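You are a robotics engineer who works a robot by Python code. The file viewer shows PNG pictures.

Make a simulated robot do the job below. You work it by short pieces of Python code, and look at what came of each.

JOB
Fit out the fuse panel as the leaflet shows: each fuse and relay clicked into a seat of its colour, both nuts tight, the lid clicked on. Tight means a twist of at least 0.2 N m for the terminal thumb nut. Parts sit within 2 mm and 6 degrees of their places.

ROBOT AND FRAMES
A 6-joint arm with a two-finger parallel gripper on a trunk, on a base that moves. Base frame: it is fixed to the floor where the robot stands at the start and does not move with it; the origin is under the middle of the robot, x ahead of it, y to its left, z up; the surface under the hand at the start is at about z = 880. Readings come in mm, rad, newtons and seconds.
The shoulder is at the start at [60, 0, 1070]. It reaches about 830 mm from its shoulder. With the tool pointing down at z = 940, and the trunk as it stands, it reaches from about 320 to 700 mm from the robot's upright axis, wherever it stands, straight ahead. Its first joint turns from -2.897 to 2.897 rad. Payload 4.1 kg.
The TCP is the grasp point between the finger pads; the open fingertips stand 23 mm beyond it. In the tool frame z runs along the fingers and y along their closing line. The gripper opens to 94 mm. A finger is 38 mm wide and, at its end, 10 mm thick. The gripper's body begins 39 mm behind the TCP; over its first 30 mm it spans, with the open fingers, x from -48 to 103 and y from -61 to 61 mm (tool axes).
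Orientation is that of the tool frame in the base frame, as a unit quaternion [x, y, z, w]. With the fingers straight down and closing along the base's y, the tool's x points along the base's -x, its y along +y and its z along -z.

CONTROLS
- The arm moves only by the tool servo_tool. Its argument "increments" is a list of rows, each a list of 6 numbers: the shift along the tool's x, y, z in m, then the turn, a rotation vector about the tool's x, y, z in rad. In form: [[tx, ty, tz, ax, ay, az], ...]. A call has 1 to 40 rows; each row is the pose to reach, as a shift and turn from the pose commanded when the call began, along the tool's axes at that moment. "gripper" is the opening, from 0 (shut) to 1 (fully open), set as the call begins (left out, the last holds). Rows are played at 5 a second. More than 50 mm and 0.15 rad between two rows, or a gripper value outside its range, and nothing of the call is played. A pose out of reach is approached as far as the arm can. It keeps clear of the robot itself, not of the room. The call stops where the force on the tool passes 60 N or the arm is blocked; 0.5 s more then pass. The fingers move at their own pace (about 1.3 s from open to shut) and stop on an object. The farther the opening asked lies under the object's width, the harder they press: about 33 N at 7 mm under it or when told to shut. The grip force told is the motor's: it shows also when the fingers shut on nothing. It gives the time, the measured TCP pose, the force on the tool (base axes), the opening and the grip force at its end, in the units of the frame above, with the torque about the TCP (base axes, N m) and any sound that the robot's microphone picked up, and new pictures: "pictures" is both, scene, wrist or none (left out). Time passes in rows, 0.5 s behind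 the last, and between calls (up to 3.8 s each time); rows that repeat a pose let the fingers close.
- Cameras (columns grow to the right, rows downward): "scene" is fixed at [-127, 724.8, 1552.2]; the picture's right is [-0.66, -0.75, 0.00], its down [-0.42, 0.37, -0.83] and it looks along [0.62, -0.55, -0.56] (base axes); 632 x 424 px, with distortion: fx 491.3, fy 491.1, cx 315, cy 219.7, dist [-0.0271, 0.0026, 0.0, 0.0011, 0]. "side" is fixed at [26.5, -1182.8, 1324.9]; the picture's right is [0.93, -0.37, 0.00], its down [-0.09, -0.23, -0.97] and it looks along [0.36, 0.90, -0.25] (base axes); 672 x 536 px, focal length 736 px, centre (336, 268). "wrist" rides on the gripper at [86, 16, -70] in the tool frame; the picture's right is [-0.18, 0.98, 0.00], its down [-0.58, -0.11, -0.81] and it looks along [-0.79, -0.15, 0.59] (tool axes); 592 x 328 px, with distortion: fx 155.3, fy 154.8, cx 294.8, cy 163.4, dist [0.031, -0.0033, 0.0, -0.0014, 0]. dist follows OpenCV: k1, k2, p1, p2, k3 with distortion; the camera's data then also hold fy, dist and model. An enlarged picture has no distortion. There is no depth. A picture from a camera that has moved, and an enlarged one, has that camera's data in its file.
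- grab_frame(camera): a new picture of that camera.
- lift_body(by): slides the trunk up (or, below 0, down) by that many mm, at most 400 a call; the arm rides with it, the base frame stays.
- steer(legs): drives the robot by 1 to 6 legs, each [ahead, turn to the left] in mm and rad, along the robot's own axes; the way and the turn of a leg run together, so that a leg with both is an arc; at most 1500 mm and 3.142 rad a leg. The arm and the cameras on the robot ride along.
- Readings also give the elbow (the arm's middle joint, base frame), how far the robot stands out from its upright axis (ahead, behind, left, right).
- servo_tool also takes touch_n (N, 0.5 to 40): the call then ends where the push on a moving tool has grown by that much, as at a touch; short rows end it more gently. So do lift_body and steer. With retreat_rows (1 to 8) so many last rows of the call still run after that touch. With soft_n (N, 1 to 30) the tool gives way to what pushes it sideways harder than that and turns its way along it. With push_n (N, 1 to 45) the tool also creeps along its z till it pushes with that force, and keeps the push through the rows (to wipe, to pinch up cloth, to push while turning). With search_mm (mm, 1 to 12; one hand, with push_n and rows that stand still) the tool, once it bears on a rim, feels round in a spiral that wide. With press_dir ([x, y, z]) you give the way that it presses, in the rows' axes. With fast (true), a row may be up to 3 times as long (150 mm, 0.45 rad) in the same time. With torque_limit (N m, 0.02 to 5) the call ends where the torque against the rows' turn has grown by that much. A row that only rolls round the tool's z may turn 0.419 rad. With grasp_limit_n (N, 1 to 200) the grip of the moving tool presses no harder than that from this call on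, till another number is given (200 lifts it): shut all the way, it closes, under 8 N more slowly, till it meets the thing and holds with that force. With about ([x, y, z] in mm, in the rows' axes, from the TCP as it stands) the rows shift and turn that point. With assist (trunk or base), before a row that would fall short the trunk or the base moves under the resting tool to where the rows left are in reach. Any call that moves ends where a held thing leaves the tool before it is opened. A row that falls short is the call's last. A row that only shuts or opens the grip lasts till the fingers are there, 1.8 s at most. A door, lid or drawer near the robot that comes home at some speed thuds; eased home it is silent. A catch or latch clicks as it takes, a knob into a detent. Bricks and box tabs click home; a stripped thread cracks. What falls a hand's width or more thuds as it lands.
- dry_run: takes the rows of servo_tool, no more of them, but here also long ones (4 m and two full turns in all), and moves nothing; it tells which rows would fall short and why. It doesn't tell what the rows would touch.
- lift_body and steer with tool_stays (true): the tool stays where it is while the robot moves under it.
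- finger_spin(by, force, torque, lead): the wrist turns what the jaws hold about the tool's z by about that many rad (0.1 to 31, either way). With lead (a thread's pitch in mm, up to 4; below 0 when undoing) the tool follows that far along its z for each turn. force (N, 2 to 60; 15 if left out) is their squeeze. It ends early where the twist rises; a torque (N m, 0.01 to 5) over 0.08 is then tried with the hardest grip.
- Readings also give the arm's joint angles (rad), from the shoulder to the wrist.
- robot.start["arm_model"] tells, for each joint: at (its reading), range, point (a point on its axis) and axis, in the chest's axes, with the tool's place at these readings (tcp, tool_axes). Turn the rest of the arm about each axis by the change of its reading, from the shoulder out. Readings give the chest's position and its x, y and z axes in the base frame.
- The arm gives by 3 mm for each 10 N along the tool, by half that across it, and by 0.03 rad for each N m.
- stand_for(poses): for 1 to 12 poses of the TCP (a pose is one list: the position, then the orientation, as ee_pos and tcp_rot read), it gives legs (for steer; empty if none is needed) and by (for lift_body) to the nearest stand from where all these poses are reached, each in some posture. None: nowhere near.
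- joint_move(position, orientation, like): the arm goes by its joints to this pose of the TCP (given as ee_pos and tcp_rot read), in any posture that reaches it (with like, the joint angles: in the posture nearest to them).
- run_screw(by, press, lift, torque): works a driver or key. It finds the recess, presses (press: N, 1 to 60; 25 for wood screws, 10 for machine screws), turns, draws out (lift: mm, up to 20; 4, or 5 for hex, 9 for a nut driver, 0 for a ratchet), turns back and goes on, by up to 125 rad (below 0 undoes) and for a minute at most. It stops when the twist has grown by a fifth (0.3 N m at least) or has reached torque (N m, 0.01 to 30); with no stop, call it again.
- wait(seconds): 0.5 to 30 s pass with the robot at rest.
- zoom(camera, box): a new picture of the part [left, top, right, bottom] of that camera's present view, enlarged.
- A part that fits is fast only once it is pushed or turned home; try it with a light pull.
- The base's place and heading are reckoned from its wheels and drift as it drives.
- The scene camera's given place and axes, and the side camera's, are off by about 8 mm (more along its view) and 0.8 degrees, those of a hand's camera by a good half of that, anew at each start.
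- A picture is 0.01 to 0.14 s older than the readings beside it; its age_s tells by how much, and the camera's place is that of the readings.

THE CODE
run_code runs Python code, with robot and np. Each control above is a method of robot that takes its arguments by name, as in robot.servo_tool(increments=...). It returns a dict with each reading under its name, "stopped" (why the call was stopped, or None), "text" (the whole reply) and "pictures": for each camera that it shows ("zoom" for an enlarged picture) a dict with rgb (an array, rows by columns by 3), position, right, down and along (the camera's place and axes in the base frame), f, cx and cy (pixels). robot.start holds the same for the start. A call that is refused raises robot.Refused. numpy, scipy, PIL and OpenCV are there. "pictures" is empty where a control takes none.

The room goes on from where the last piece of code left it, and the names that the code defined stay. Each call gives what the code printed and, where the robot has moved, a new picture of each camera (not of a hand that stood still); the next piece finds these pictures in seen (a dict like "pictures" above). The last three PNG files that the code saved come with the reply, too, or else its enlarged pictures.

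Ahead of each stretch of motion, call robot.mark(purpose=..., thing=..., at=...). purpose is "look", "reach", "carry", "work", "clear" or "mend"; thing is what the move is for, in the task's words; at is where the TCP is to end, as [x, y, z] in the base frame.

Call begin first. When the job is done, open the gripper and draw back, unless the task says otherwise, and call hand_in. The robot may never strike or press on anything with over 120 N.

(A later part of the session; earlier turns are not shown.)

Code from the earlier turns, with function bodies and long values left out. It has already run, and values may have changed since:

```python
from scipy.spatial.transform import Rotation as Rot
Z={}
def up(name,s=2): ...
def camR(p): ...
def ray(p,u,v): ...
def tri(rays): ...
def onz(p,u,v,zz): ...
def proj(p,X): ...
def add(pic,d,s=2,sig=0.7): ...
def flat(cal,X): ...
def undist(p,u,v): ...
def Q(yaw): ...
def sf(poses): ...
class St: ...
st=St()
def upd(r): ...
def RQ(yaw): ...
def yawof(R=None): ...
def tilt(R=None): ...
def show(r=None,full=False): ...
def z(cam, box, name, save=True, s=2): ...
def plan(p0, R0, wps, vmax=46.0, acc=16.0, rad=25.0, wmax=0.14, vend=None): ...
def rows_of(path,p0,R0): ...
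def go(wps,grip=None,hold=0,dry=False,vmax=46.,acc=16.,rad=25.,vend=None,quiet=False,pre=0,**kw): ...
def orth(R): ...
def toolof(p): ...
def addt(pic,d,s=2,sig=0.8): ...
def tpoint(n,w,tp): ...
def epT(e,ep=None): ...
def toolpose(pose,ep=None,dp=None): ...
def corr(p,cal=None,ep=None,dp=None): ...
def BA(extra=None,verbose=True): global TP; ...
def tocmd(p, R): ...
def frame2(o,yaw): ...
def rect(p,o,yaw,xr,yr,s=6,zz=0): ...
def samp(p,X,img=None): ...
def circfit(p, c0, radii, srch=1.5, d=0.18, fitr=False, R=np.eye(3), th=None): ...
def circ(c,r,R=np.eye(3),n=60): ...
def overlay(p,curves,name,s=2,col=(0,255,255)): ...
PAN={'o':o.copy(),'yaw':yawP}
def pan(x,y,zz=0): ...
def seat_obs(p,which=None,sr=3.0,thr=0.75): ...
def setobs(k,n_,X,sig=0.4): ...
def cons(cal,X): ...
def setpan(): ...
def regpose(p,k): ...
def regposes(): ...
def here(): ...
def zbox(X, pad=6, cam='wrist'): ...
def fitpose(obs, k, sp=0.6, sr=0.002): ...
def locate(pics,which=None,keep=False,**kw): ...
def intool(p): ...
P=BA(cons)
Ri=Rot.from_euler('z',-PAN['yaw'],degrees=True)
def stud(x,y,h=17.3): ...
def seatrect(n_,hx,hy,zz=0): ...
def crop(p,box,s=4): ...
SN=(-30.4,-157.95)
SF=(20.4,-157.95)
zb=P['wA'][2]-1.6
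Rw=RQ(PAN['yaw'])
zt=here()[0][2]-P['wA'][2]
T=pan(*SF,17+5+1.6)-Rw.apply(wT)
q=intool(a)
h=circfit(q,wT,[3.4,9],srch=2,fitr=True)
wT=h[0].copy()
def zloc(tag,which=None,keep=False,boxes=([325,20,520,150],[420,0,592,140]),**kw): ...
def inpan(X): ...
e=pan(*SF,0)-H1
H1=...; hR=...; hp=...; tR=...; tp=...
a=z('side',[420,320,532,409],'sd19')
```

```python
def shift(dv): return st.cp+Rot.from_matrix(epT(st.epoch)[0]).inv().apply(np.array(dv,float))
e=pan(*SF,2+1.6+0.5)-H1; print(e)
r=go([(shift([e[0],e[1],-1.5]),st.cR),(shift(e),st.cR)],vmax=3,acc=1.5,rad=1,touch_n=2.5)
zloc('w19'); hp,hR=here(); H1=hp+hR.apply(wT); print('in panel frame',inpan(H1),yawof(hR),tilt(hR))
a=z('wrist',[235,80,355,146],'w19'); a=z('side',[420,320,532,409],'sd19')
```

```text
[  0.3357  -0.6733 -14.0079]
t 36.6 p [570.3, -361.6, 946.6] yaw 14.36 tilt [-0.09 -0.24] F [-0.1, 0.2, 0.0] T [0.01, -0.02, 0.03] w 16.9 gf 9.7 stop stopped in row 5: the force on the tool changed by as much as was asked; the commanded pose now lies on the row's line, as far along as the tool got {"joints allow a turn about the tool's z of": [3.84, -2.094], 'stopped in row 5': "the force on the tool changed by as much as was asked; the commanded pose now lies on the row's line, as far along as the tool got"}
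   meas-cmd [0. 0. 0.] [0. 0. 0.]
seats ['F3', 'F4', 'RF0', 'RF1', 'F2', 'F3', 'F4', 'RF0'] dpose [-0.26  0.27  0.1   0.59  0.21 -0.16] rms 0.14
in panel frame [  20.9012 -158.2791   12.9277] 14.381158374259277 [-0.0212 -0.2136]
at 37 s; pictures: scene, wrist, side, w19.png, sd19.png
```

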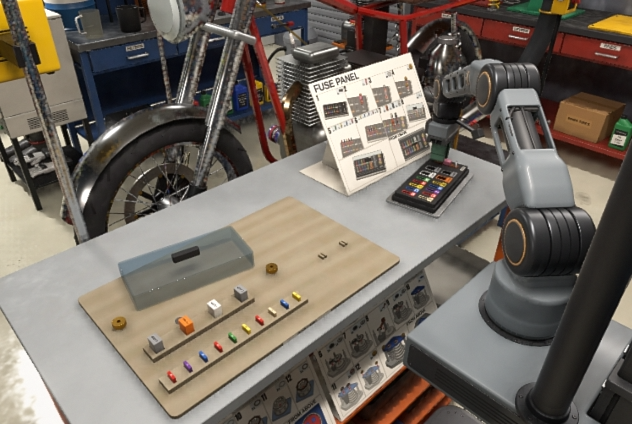

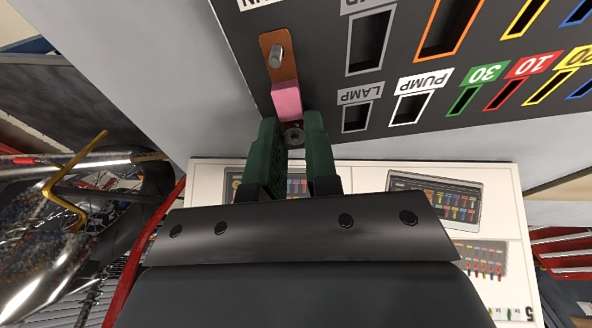

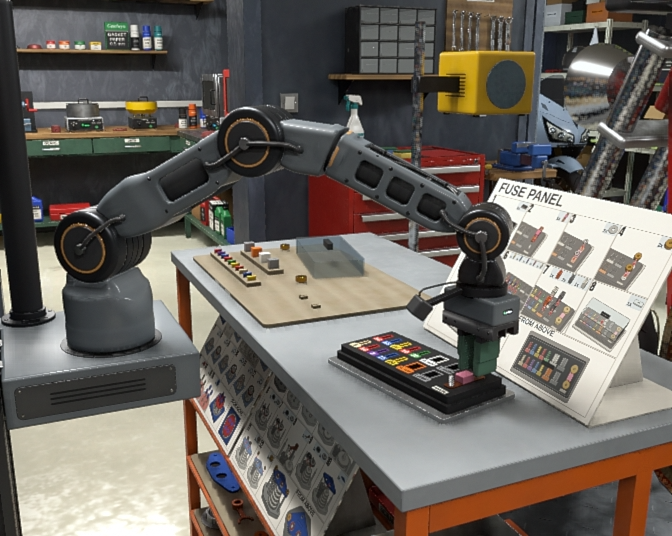

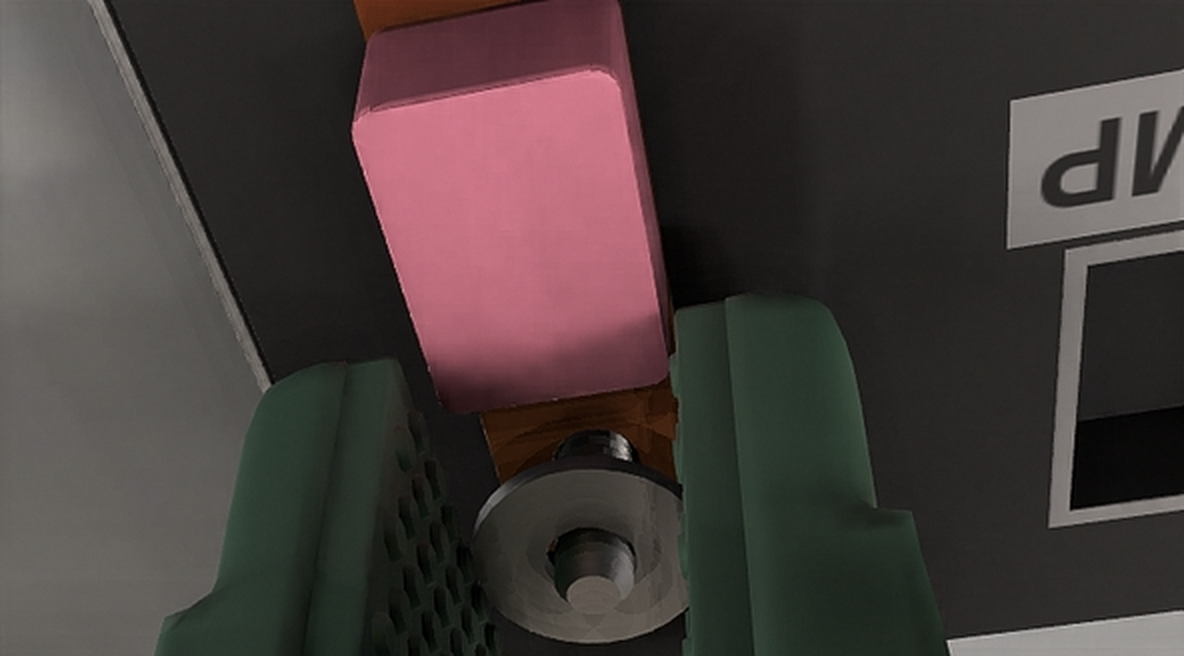

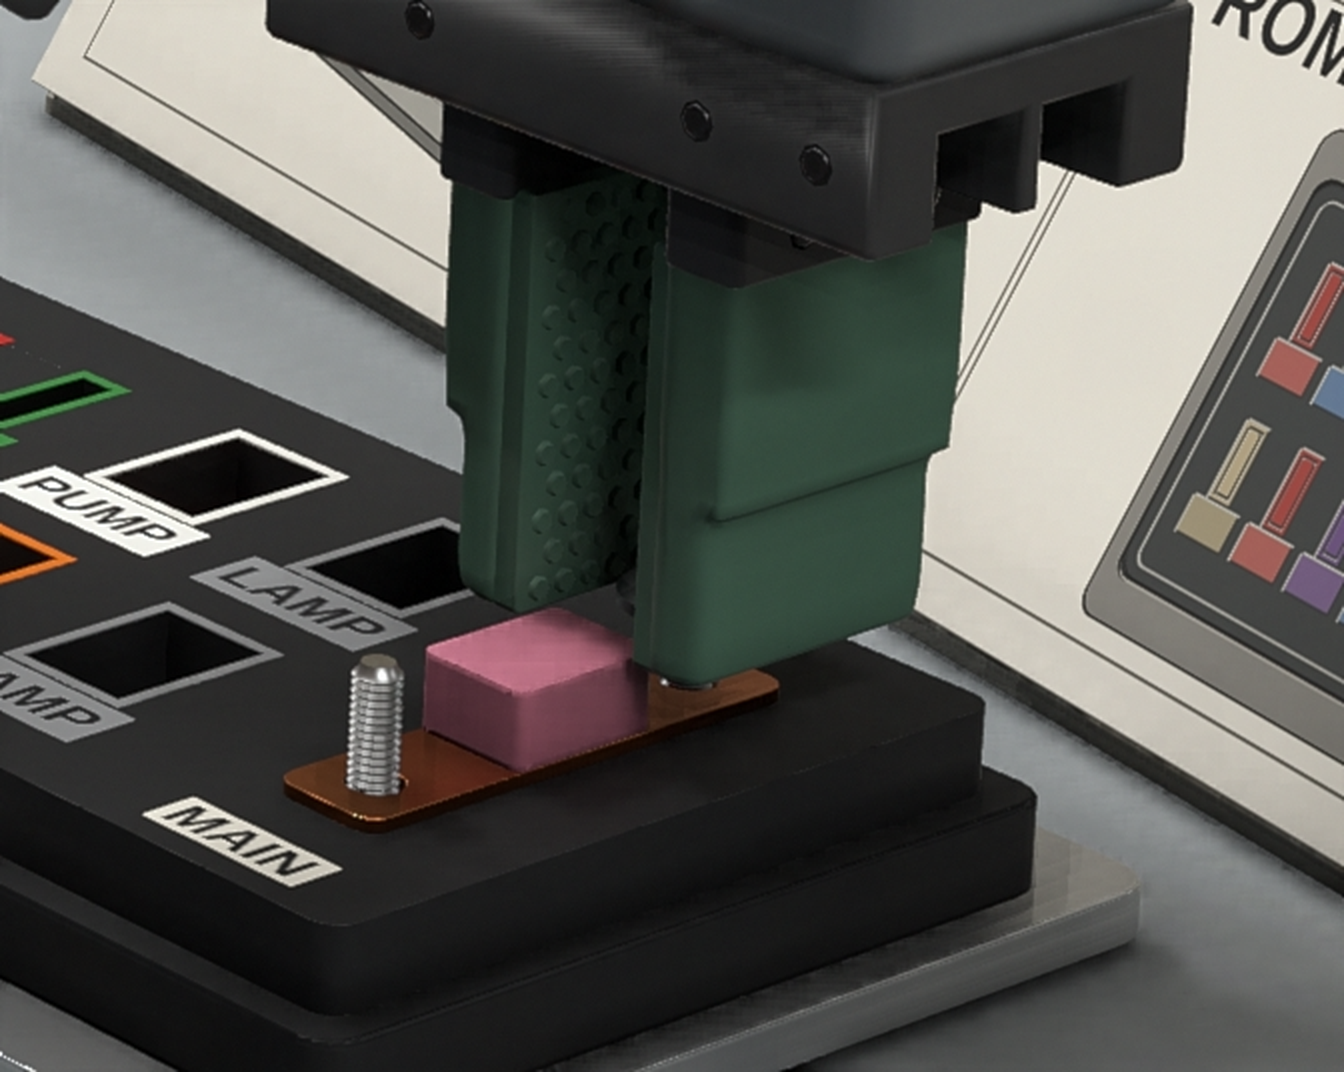

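```python
st.cR=tR
def go(wps,grip=None,hold=0,dry=False,vmax=46.,acc=16.,rad=25.,vend=None,quiet=False,pre=0,wmax=0.14,**kw):
    path=plan(st.cp,st.cR,wps,vmax,acc,rad,wmax=wmax,vend=vend); path=[(st.cp,st.cR)]*pre+path+[path[-1]]*hold
    rows=rows_of(path,st.cp,st.cR)
    if dry: print(len(rows),robot.dry_run(increments=rows)['text']); return
    if grip is not None: kw['gripper']=float(np.clip(grip/94.3,0,1))
    r=upd(robot.servo_tool(increments=rows,**kw))
    if r['stopped'] and "row's line" in r['stopped']:
        i=int(r['stopped'].split('row ')[1].split(':')[0])-1; A=path[max(i-1,0)][0] if i>0 else st.cp; B=path[min(i,len(path)-1)][0]
        d=B-A; d=d/np.linalg.norm(d) if np.linalg.norm(d)>1e-6 else np.array([0,0,-1.])
        st.cp=A+d*((st.p-A)@d); st.cR=path[min(i,len(path)-1)][1]
    elif r['stopped']: st.cp=st.p.copy(); st.cR=st.R
    elif 'push_n' in kw or 'soft_n' in kw: st.cp=st.p.copy(); st.cR=path[-1][1]
    else: st.cp,st.cR=path[-1]
    if not quiet: show(); print('   meas-cmd',(st.p-st.cp).round(2),np.degrees((st.R*st.cR.inv()).as_rotvec()).round(2))
    return r
robot.mark(purpose='clear',thing='first washer',at=[570,-361,975])
r=go([(st.cp,st.cR)],grip=27)
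a=z('side',[420,320,532,409],'sd20')
yawB=np.degrees(np.arctan2(*(P['f0']-P['f9'])[[1,0]]))-90; print(yawB)
Rb=RQ(yawB); W=P['wB']; Wt=W+Rb.apply([-6,0,0])
wps=[(st.cp+[0,0,28],st.cR),([525,60,975],RQ(8)),([Wt[0],Wt[1],968],Rb),([Wt[0],Wt[1],zb+23+38],Rb)]
go(wps,dry=True)
q=corr(Z['sc_b2']); print('rack far edge',[onz(q,u/2,v/2,899).round(1) for u,v in [(320,566),(412,664),(1258,149)]],'lid foot',[onz(q,u/2,v/2,zb).round(1) for u,v in [(300,258),(960,3)]])
```

```text
t 37.3 p [570.3, -361.6, 946.4] yaw 14.36 tilt [-0.09 -0.24] F [-0.7, 0.6, -0.2] T [0.02, -0.02, 0.0] w 27.1 gf 0.0 stop None {'mean force': [-0.24, 0.02, 0.18], "joints allow a turn about the tool's z of": [3.84, -2.094]}
   meas-cmd [ 0.   0.  -0.2] [-0.46  0.16  0.05]
2.3531602137278327
22 every row is in reach
rack far edge [array([500.6, 562.4, 899. ]), array([464.5, 559.9, 899. ]), array([473.6, 345.3, 899. ])] lid foot [array([597.7, 523.2, 889.3]), array([573. , 363.8, 889.3])]
at 37 s; pictures: scene, wrist, side, sd20.png
```

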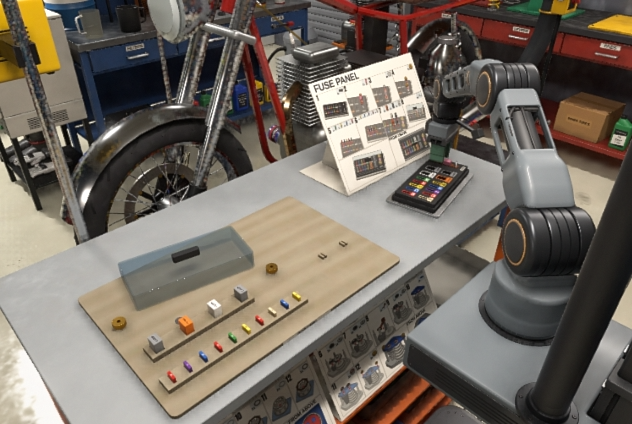

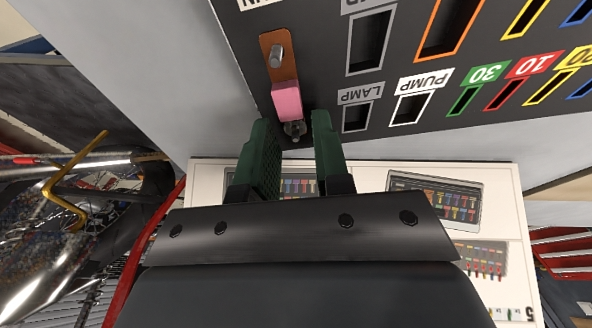

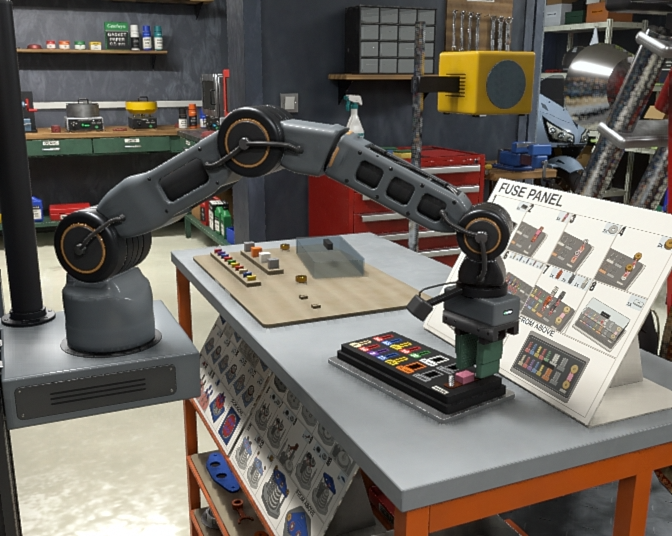

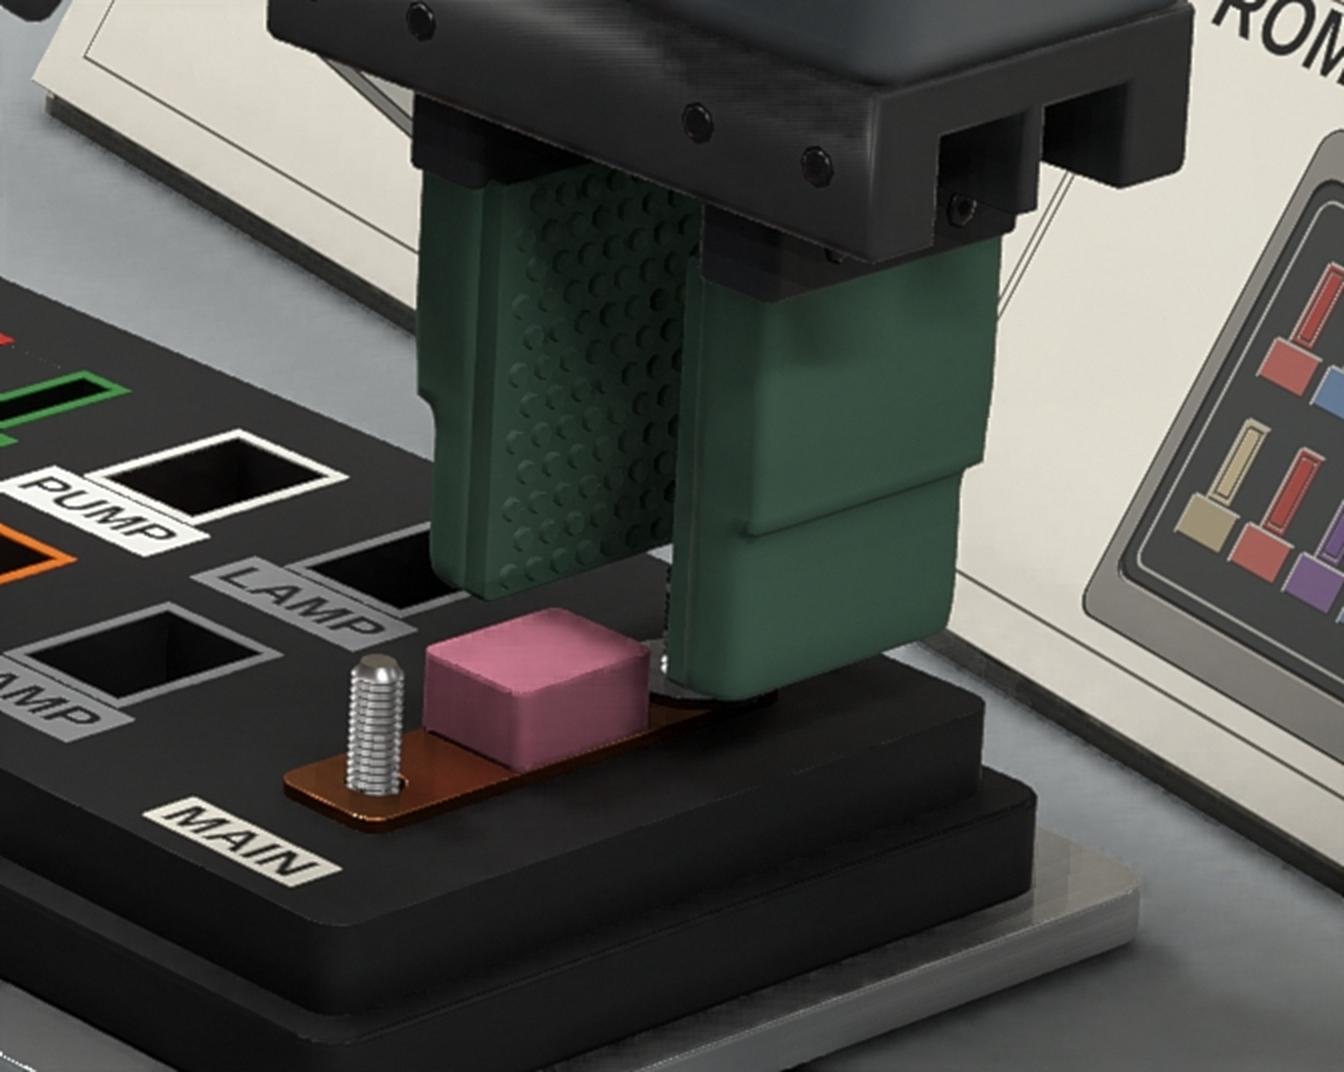

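```python
robot.mark(purpose='reach',thing='second washer',at=[float(Wt[0]),float(Wt[1]),float(zb+23)])
r=go(wps,vend=7,hold=1)
a=z('wrist',[215,40,375,150],'w21')
q=corr(a); cw,_,s_=circfit(q,W,[3.4,9.0],srch=3); print(cw,W,s_,here()[0])
overlay(q,[circ(cw,3.4),circ(cw,9)],'w21')
a=z('wrist',[0,0,300,166],'w21L'); a=z('wrist',[292,0,592,166],'w21R')
```

```text
t 42.6 p [530.0, 480.2, 949.2] yaw 2.29 tilt [-0.11 -0.12] F [-0.2, 0.7, 0.2] T [0.0, 0.02, -0.01] w 27.1 gf 0.1 stop None {"joints allow a turn about the tool's z of": [2.094, -3.665]}
   meas-cmd [ 0.79  0.96 -1.07] [-0.12  0.11 -0.06]
[523.7841 479.526  890.8885] [523.215  478.9948 890.8885] 4.846217360136532 [530.4683 480.1778 949.1906]
at 43 s; pictures: scene, wrist, side, w21.png, w21L.png, w21R.png
```

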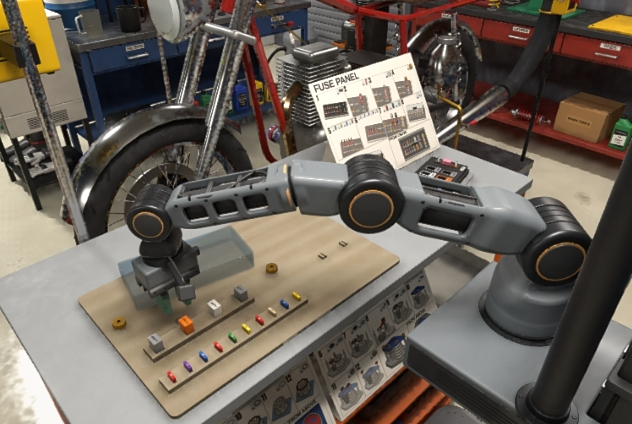

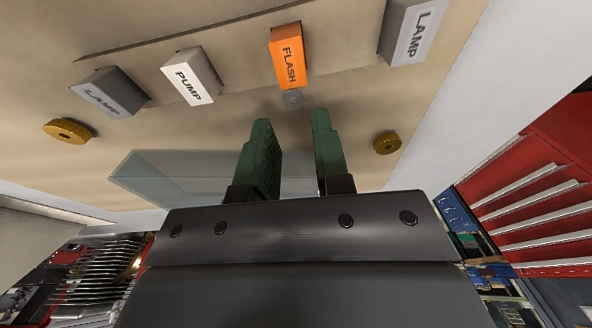

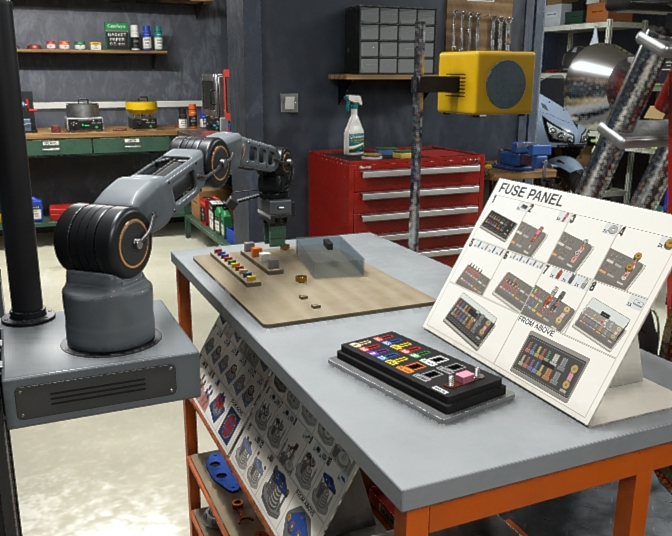

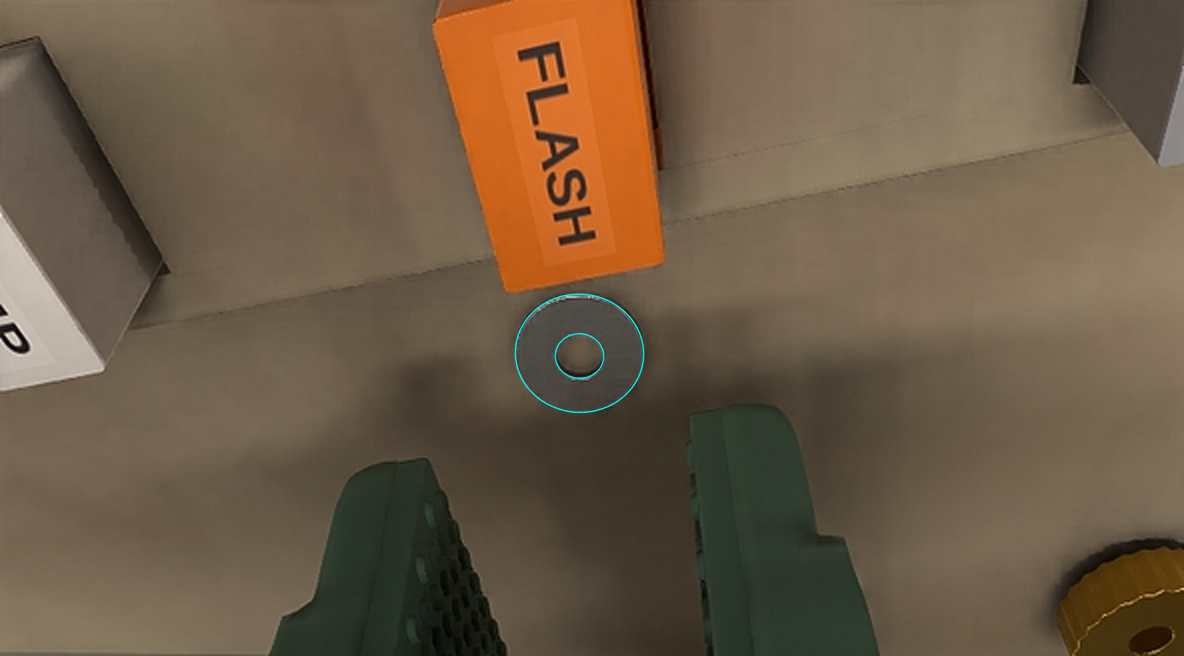

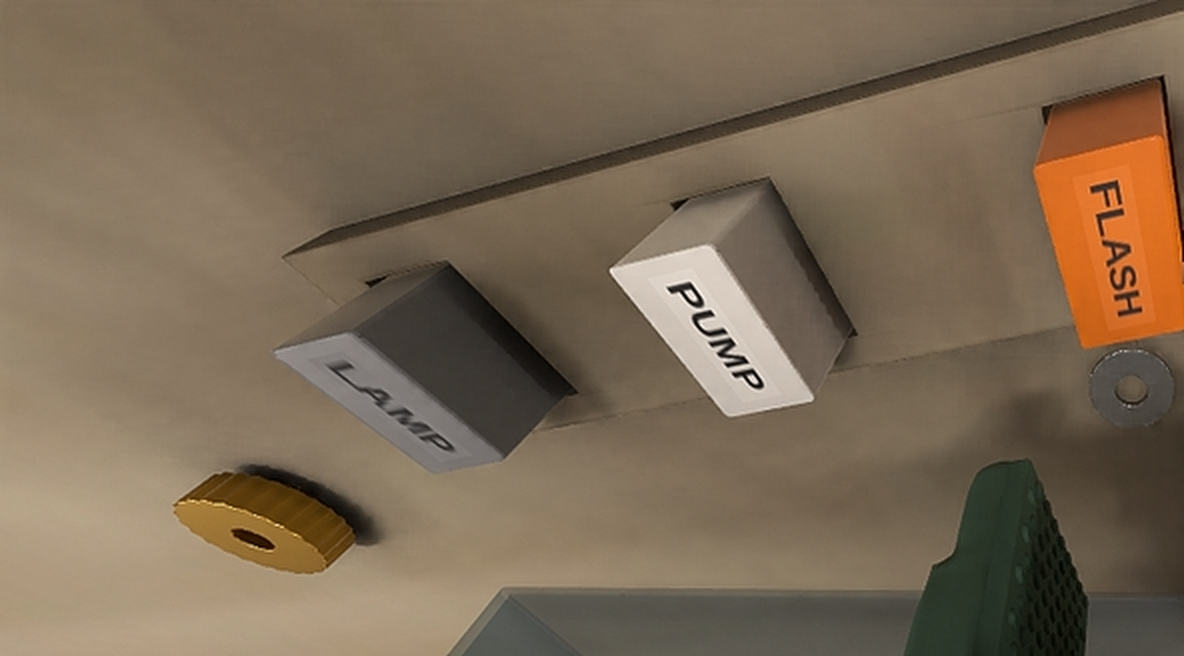

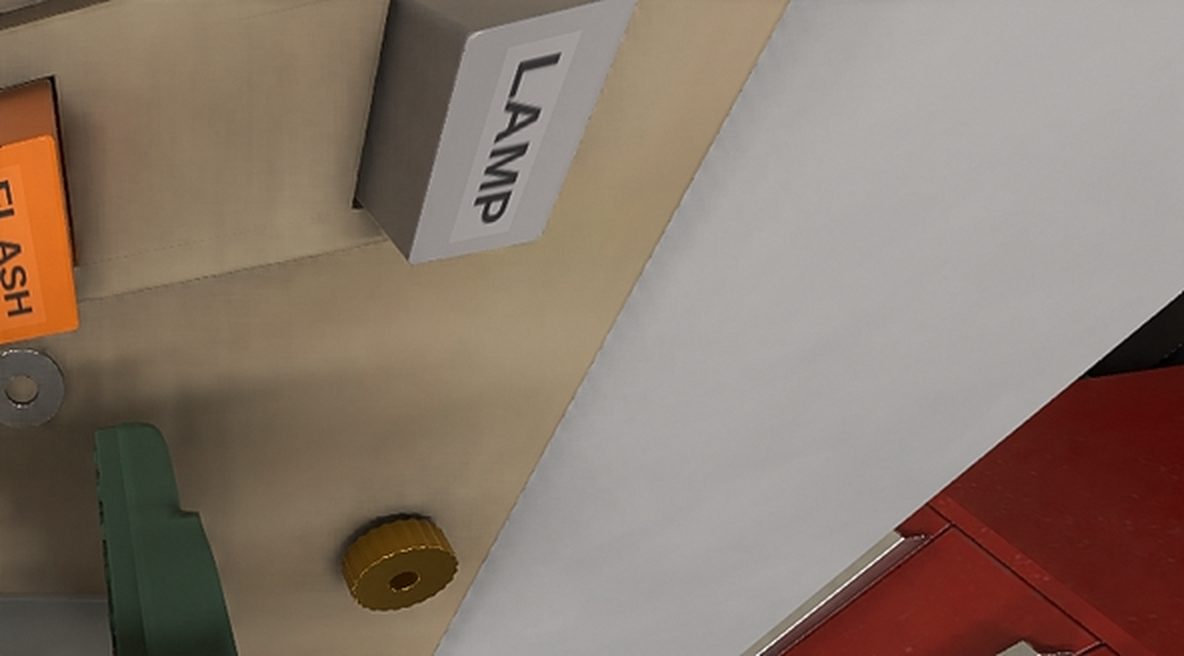

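```python
q=corr(Z['w21']); print('rack edge',onz(q,800/2,197/2,899.3),onz(q,300/2,297/2,899.3))
q=corr(Z['w21L']); C=np.array([onz(q,u/2,v/2,P['r2'][2]) for u,v in [(610,270),(713,243),(815,402),(728,417)]]); print(C.round(1),np.linalg.norm(C-np.roll(C,1,0),axis=1),C.mean(0),P['r2'])
setobs('w21','wB',cw); add('w21L',dict(nutA=(253,539))); add('w21R',dict(nutB=(404,580)))
Wt=cw+Rb.apply([-6,0,0]); Wt[2]=zb+23.1
e=Wt-here()[0]
r=go([(shift([e[0],e[1],-14]),st.cR),(shift(e+[0,0,-0.6]),st.cR)],vmax=12,acc=6,vend=2.5,rad=4,hold=1)
print(here()[0],Wt)
a=z('wrist',[240,90,350,150],'w22')
```

```text
rack edge [503.0026 508.4212 899.3   ] [505.6101 447.4282 899.3   ]
[[477.2 416.5 922. ]
 [476.3 432.5 922. ]
 [499.4 432.8 922. ]
 [499.8 417.3 922. ]] [22.6338 15.9827 23.1262 15.5343] [488.1485 424.78   921.9833] [487.8961 424.0455 921.9833]
t 44.3 p [531.5, 479.4, 912.5] yaw 2.29 tilt [0. 0.] F [0.6, -0.1, 1.3] T [0.02, -0.05, -0.02] w 27.2 gf 0.3 stop None {"joints allow a turn about the tool's z of": [2.094, -3.665]}
   meas-cmd [ 2.98  0.56 -0.35] [ 0.   -0.   -0.06]
[531.0318 479.3294 912.4598] [529.7791 479.7724 912.3686]
at 44 s; pictures: scene, wrist, side, w22.png
```

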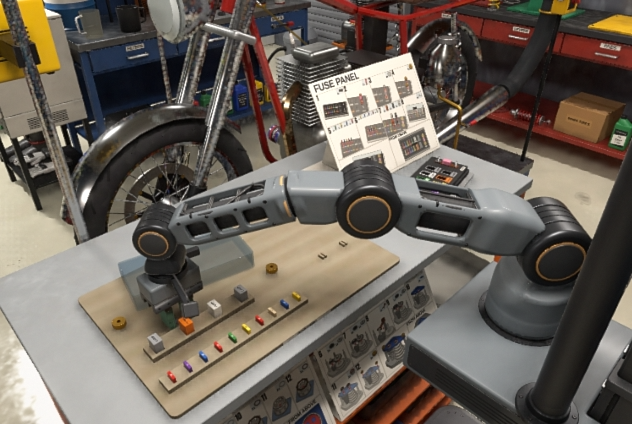

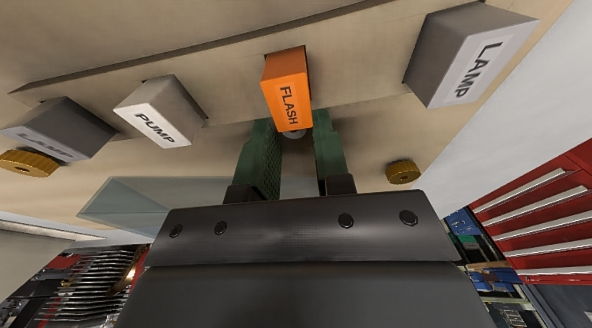

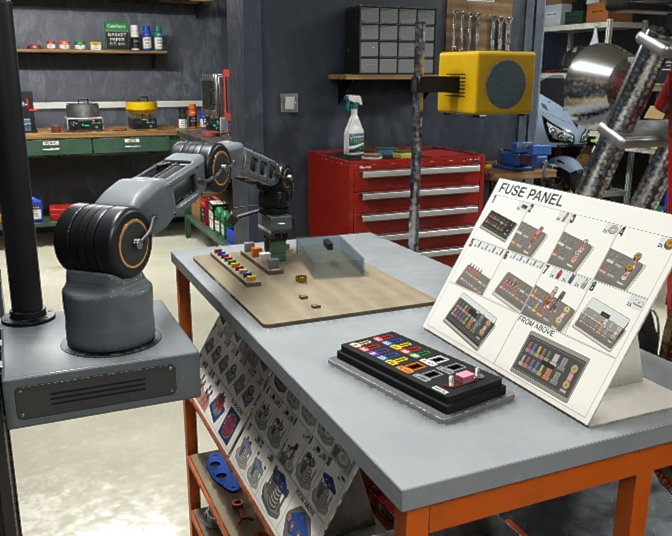

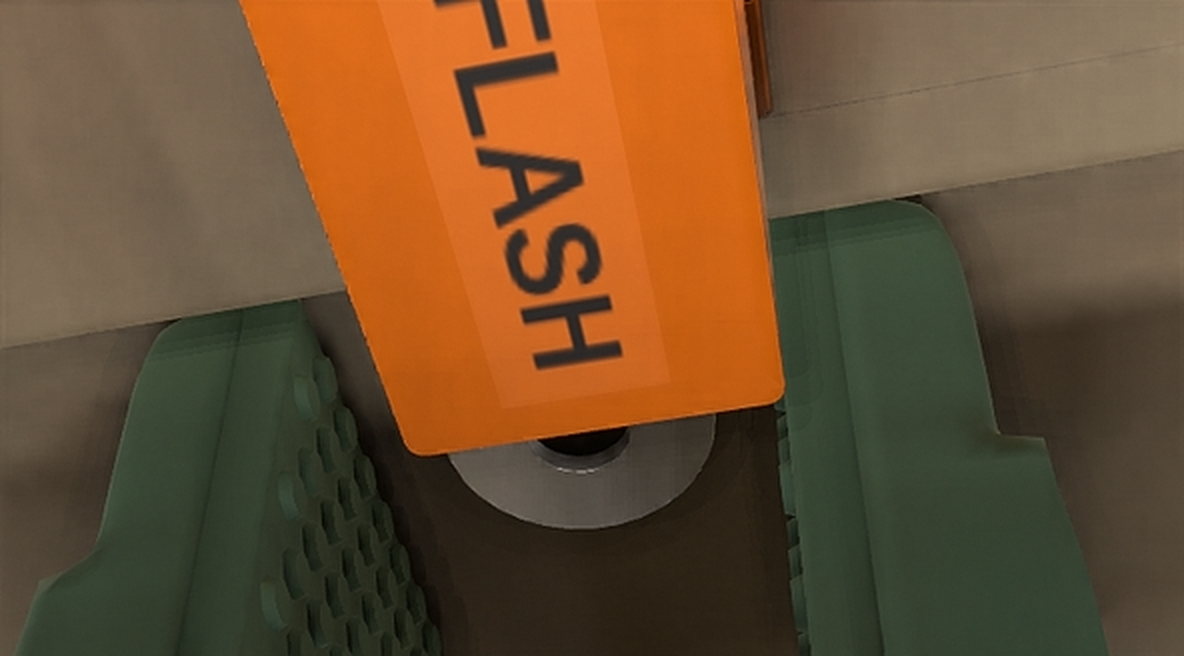

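```python
r=go([(st.cp+[0,0,-0.4],st.cR)],grip=0,grasp_limit_n=12,hold=2)
a=z('wrist',[240,90,350,150],'w23',save=False)
if 15<st.w<19:
    wT=np.array([7.0,0,21.6])
    T=pan(*SN,17+5+1.6)-Rw.apply(wT)
    robot.mark(purpose='carry',thing='second washer',at=[float(T[0]),float(T[1]),947.])
    r=go([(st.cp+[0,0,58],st.cR),([T[0],T[1],970],Rw),(T,Rw)],rad=14,vend=6,vmax=40,acc=9,hold=2)
    zloc('w24',keep=True)
    a=z('wrist',[235,80,355,146],'w24'); q=intool(a); h=circfit(q,wT,[3.4,9],srch=2,fitr=True); print(h)
    hp,hR=here(); H1=hp+hR.apply(h[0]); print('in panel frame',inpan(H1),yawof(hR),tilt(hR))
    overlay(corr(a),stud(*SN,17)+[circ(H1,3.4),circ(H1,9)],'w24')
    a=z('side',[410,320,522,409],'sd24')
```

```text
t 46.1 p [531.1, 479.3, 912.8] yaw 2.29 tilt [0. 0.] F [0.6, -0.4, 0.8] T [-0.01, -0.01, 0.01] w 17.2 gf 9.9 stop None {'mean force': [-0.27, -0.01, 0.15], "joints allow a turn about the tool's z of": [2.094, -3.665]}
   meas-cmd [2.58 0.46 0.35] [ 0.   -0.   -0.06]
t 52.6 p [527.0, -371.9, 956.2] yaw 14.25 tilt [-0.14  0.21] F [0.7, -0.5, -0.5] T [0.01, -0.02, 0.0] w 17.2 gf 10.1 stop None {'mean force': [-0.1, -0.17, -0.32], "joints allow a turn about the tool's z of": [3.84, -1.92]}
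   meas-cmd [-0.07 -0.37 -1.32] [ 0.21  0.14 -0.09]
seats ['F1', 'F2', 'F3', 'F4', 'N3', 'N4', 'RN0', 'RN1', 'F0', 'F1', 'N2', 'N3', 'N4', 'RN0'] dpose [ 0.02  0.34  0.56  0.33 -0.09  0.13] rms 0.14
(array([ 6.3304,  0.0089, 21.6   ]), [np.float64(3.4354021428672072), np.float64(8.921415254230054)], np.float64(5.6444807474827545))
in panel frame [ -30.7902 -156.9722   23.7524] 14.22785929863606 [-0.1287  0.1486]
at 53 s; pictures: scene, wrist, side, w24.png, sd24.png
```

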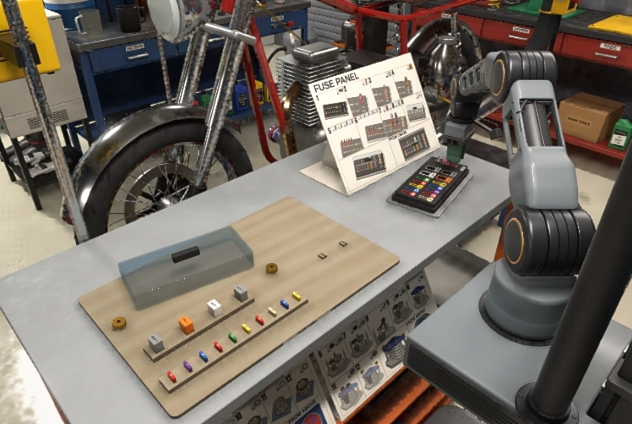

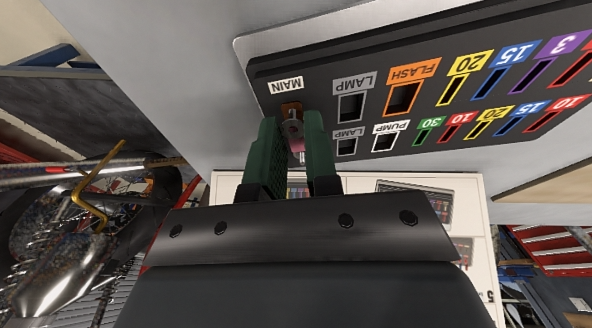

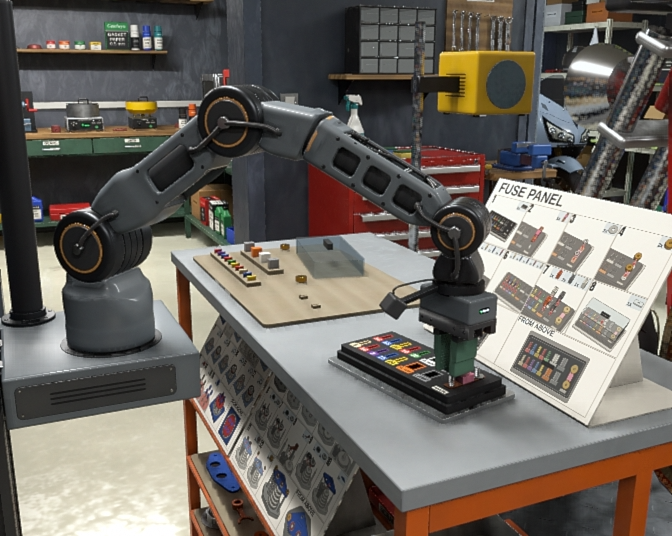

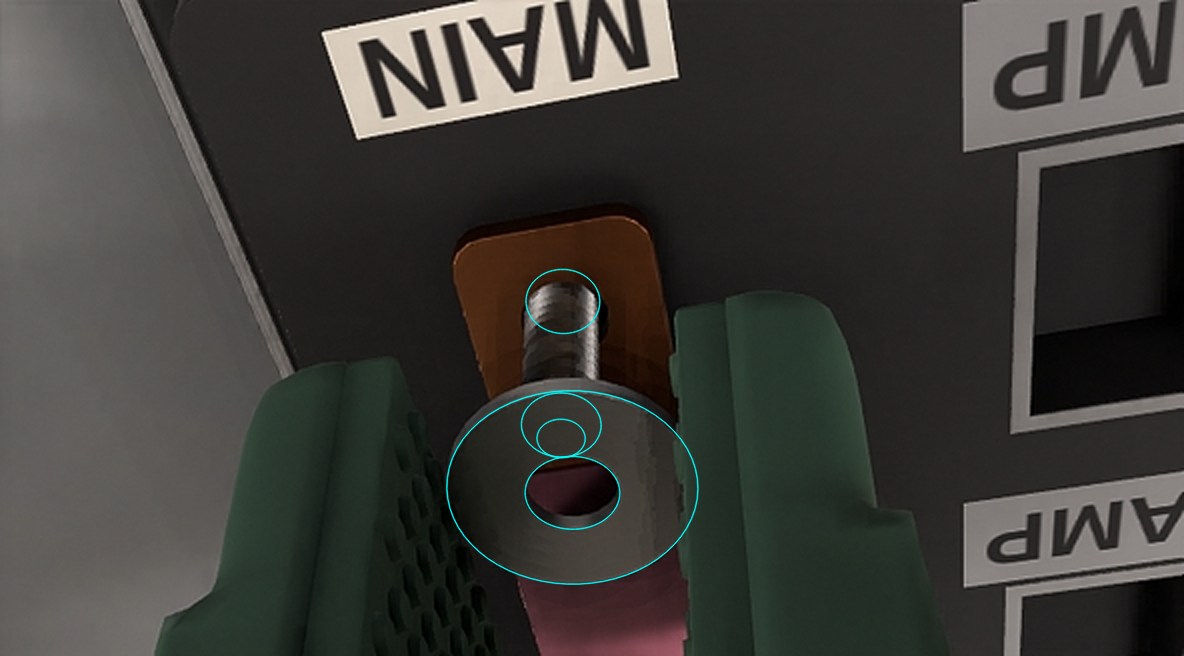

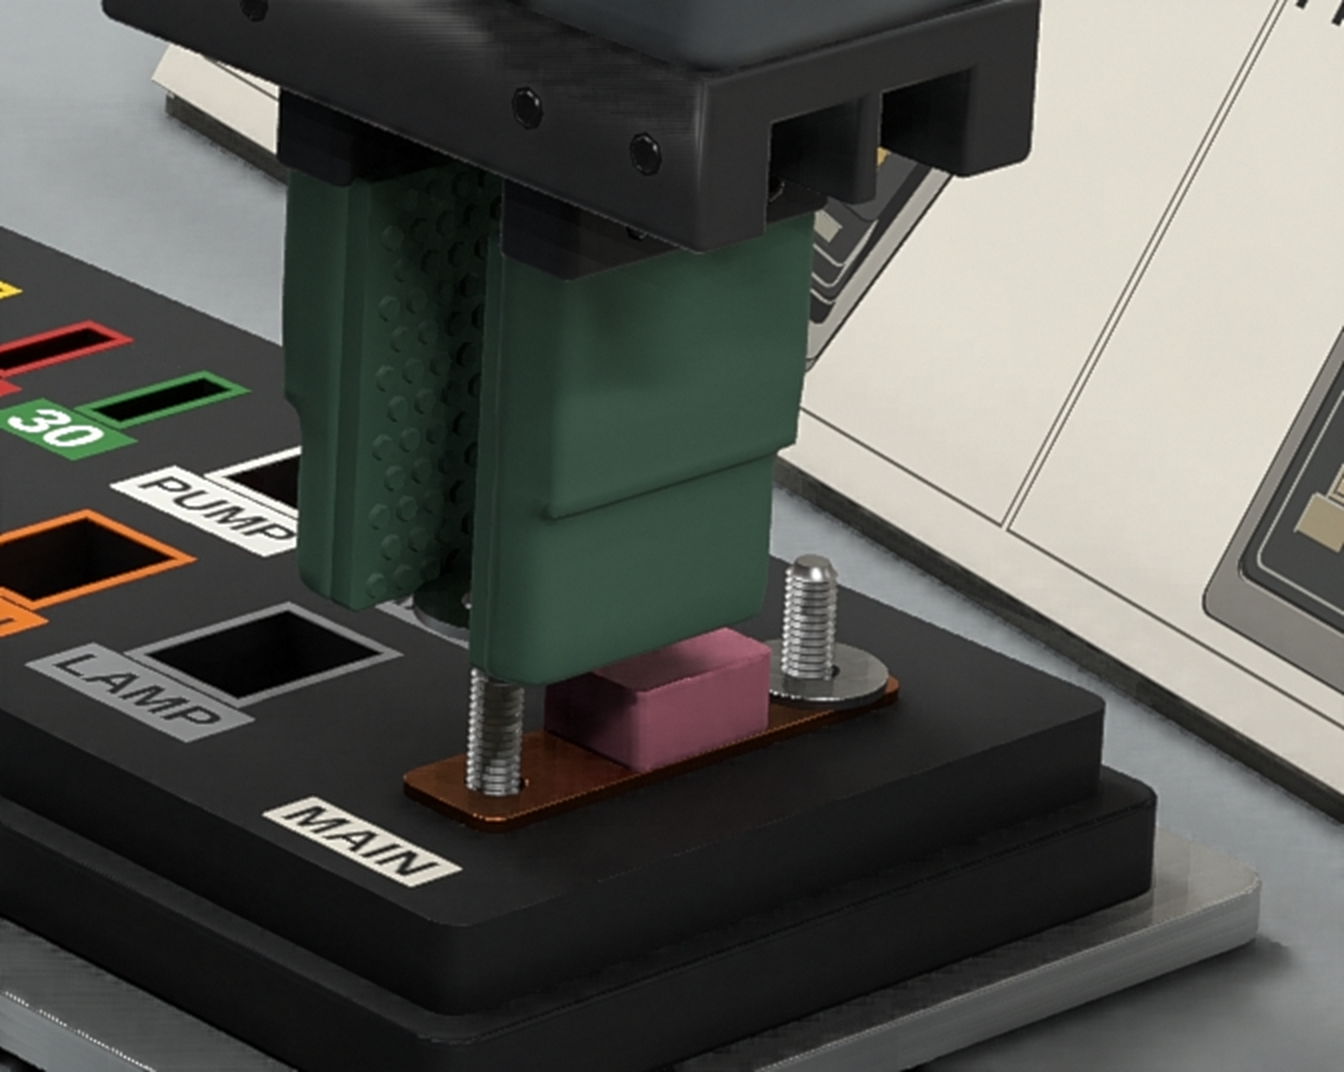

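```python
wT=h[0].copy()
e=pan(*SN,14.3)-H1; print(e)
r=go([(shift([e[0],e[1],-3.5]),st.cR),(shift(e),st.cR)],vmax=2.5,acc=2,rad=1,touch_n=3)
zloc('w25'); hp,hR=here(); H1=hp+hR.apply(wT); print('in panel frame',inpan(H1),yawof(hR),tilt(hR))
a=z('wrist',[235,80,355,146],'w25')
```

```text
[ 0.6202 -0.8507 -9.4524]
t 54.2 p [526.5, -372.1, 949.2] yaw 14.25 tilt [-0.14  0.21] F [0.6, -0.1, 0.1] T [0.01, -0.06, -0.04] w 17.2 gf 10.0 stop None {"joints allow a turn about the tool's z of": [3.84, -1.92]}
   meas-cmd [-1.19  0.28  1.13] [ 0.21  0.14 -0.09]
seats ['F2', 'N3', 'N4', 'RN0', 'RN1', 'N2', 'N3', 'N4', 'RN0'] dpose [ 0.16  0.02 -0.89 -0.94 -0.43 -0.23] rms 0.15
in panel frame [ -30.0064 -158.2905   14.7984] 14.22842718843214 [-0.1184  0.1384]
at 54 s; pictures: scene, wrist, side, w25.png
```

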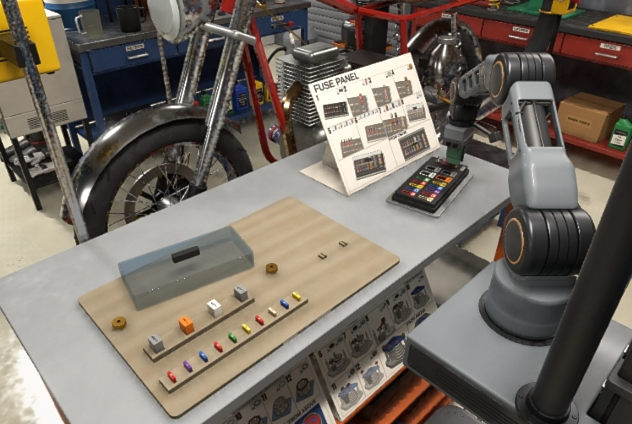

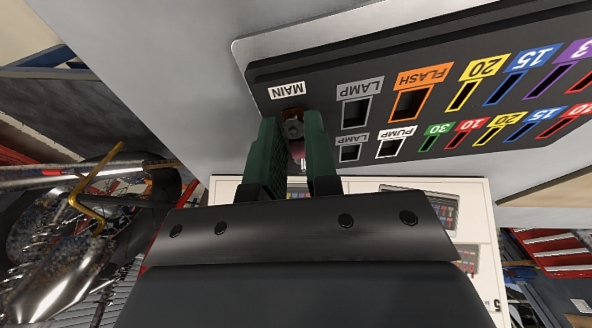

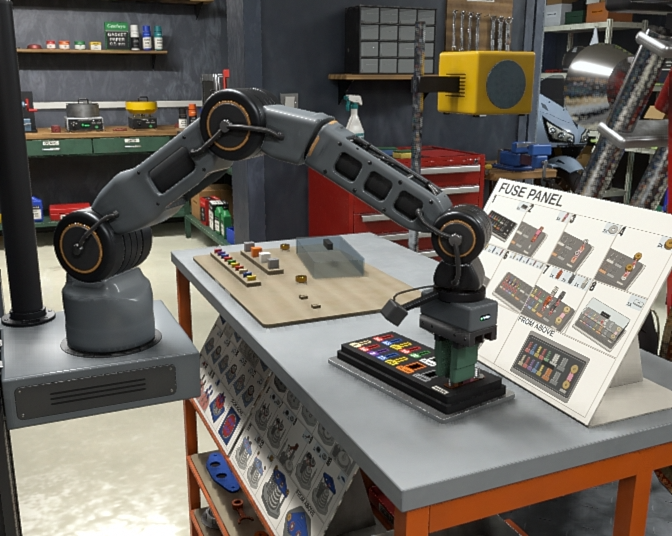

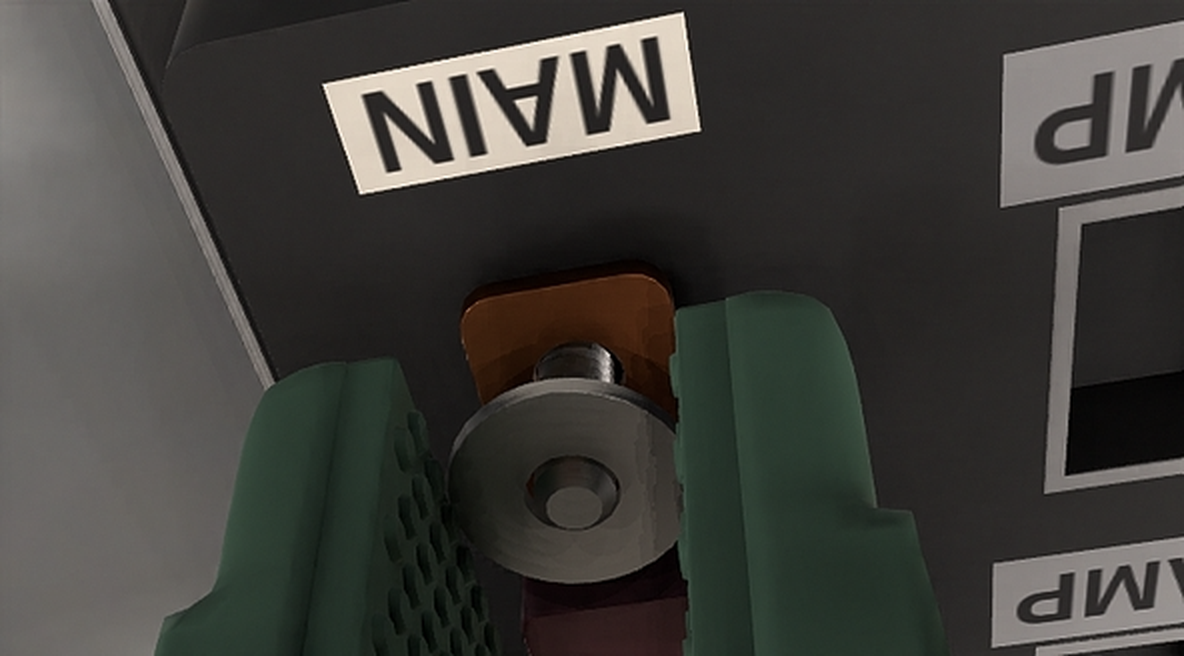

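```python
robot.mark(purpose='clear',thing='second washer',at=[527,-372,975])
r=go([(st.cp,st.cR)],grip=24,quiet=True)
N=P['nutA']
robot.mark(purpose='reach',thing='first thumb nut',at=[float(N[0]),float(N[1]),float(N[2]+16)])
r=go([(st.cp+[0,0,24],st.cR),([N[0],N[1],970],Rw),([N[0],N[1],N[2]+23+9],Rw)],grip=38,vend=7,hold=1)
a=z('wrist',[215,62,375,170],'w26')
q=corr(a); cn,rr,s_=circfit(q,N,[3.3,13.8],srch=2,fitr=True); print(cn,rr,s_,N,here()[0])
overlay(q,[circ(cn,rr[0]),circ(cn,rr[1])],'w26')
a=z('side',[420,340,500,404],'sd26'); a=z('side',[265,235,345,299],'sd26b')
```

```text
t 59.3 p [523.9, 267.3, 934.1] yaw 14.25 tilt [-0.11 -0.01] F [-0.4, 0.1, -0.1] T [-0.04, 0.0, 0.01] w 38.3 gf 0.1 stop None {"joints allow a turn about the tool's z of": [2.618, -3.316]}
   meas-cmd [ 1.16  1.32 -1.29] [-0.01  0.11 -0.09]
[521.855  265.9627 903.3863] [np.float64(3.451370661563513), np.float64(11.948642582320169)] 7.214016690587139 [522.7448 265.9786 903.3863] [523.2726 266.828  934.7431]
at 59 s; pictures: scene, wrist, side, w26.png, sd26.png, sd26b.png
```

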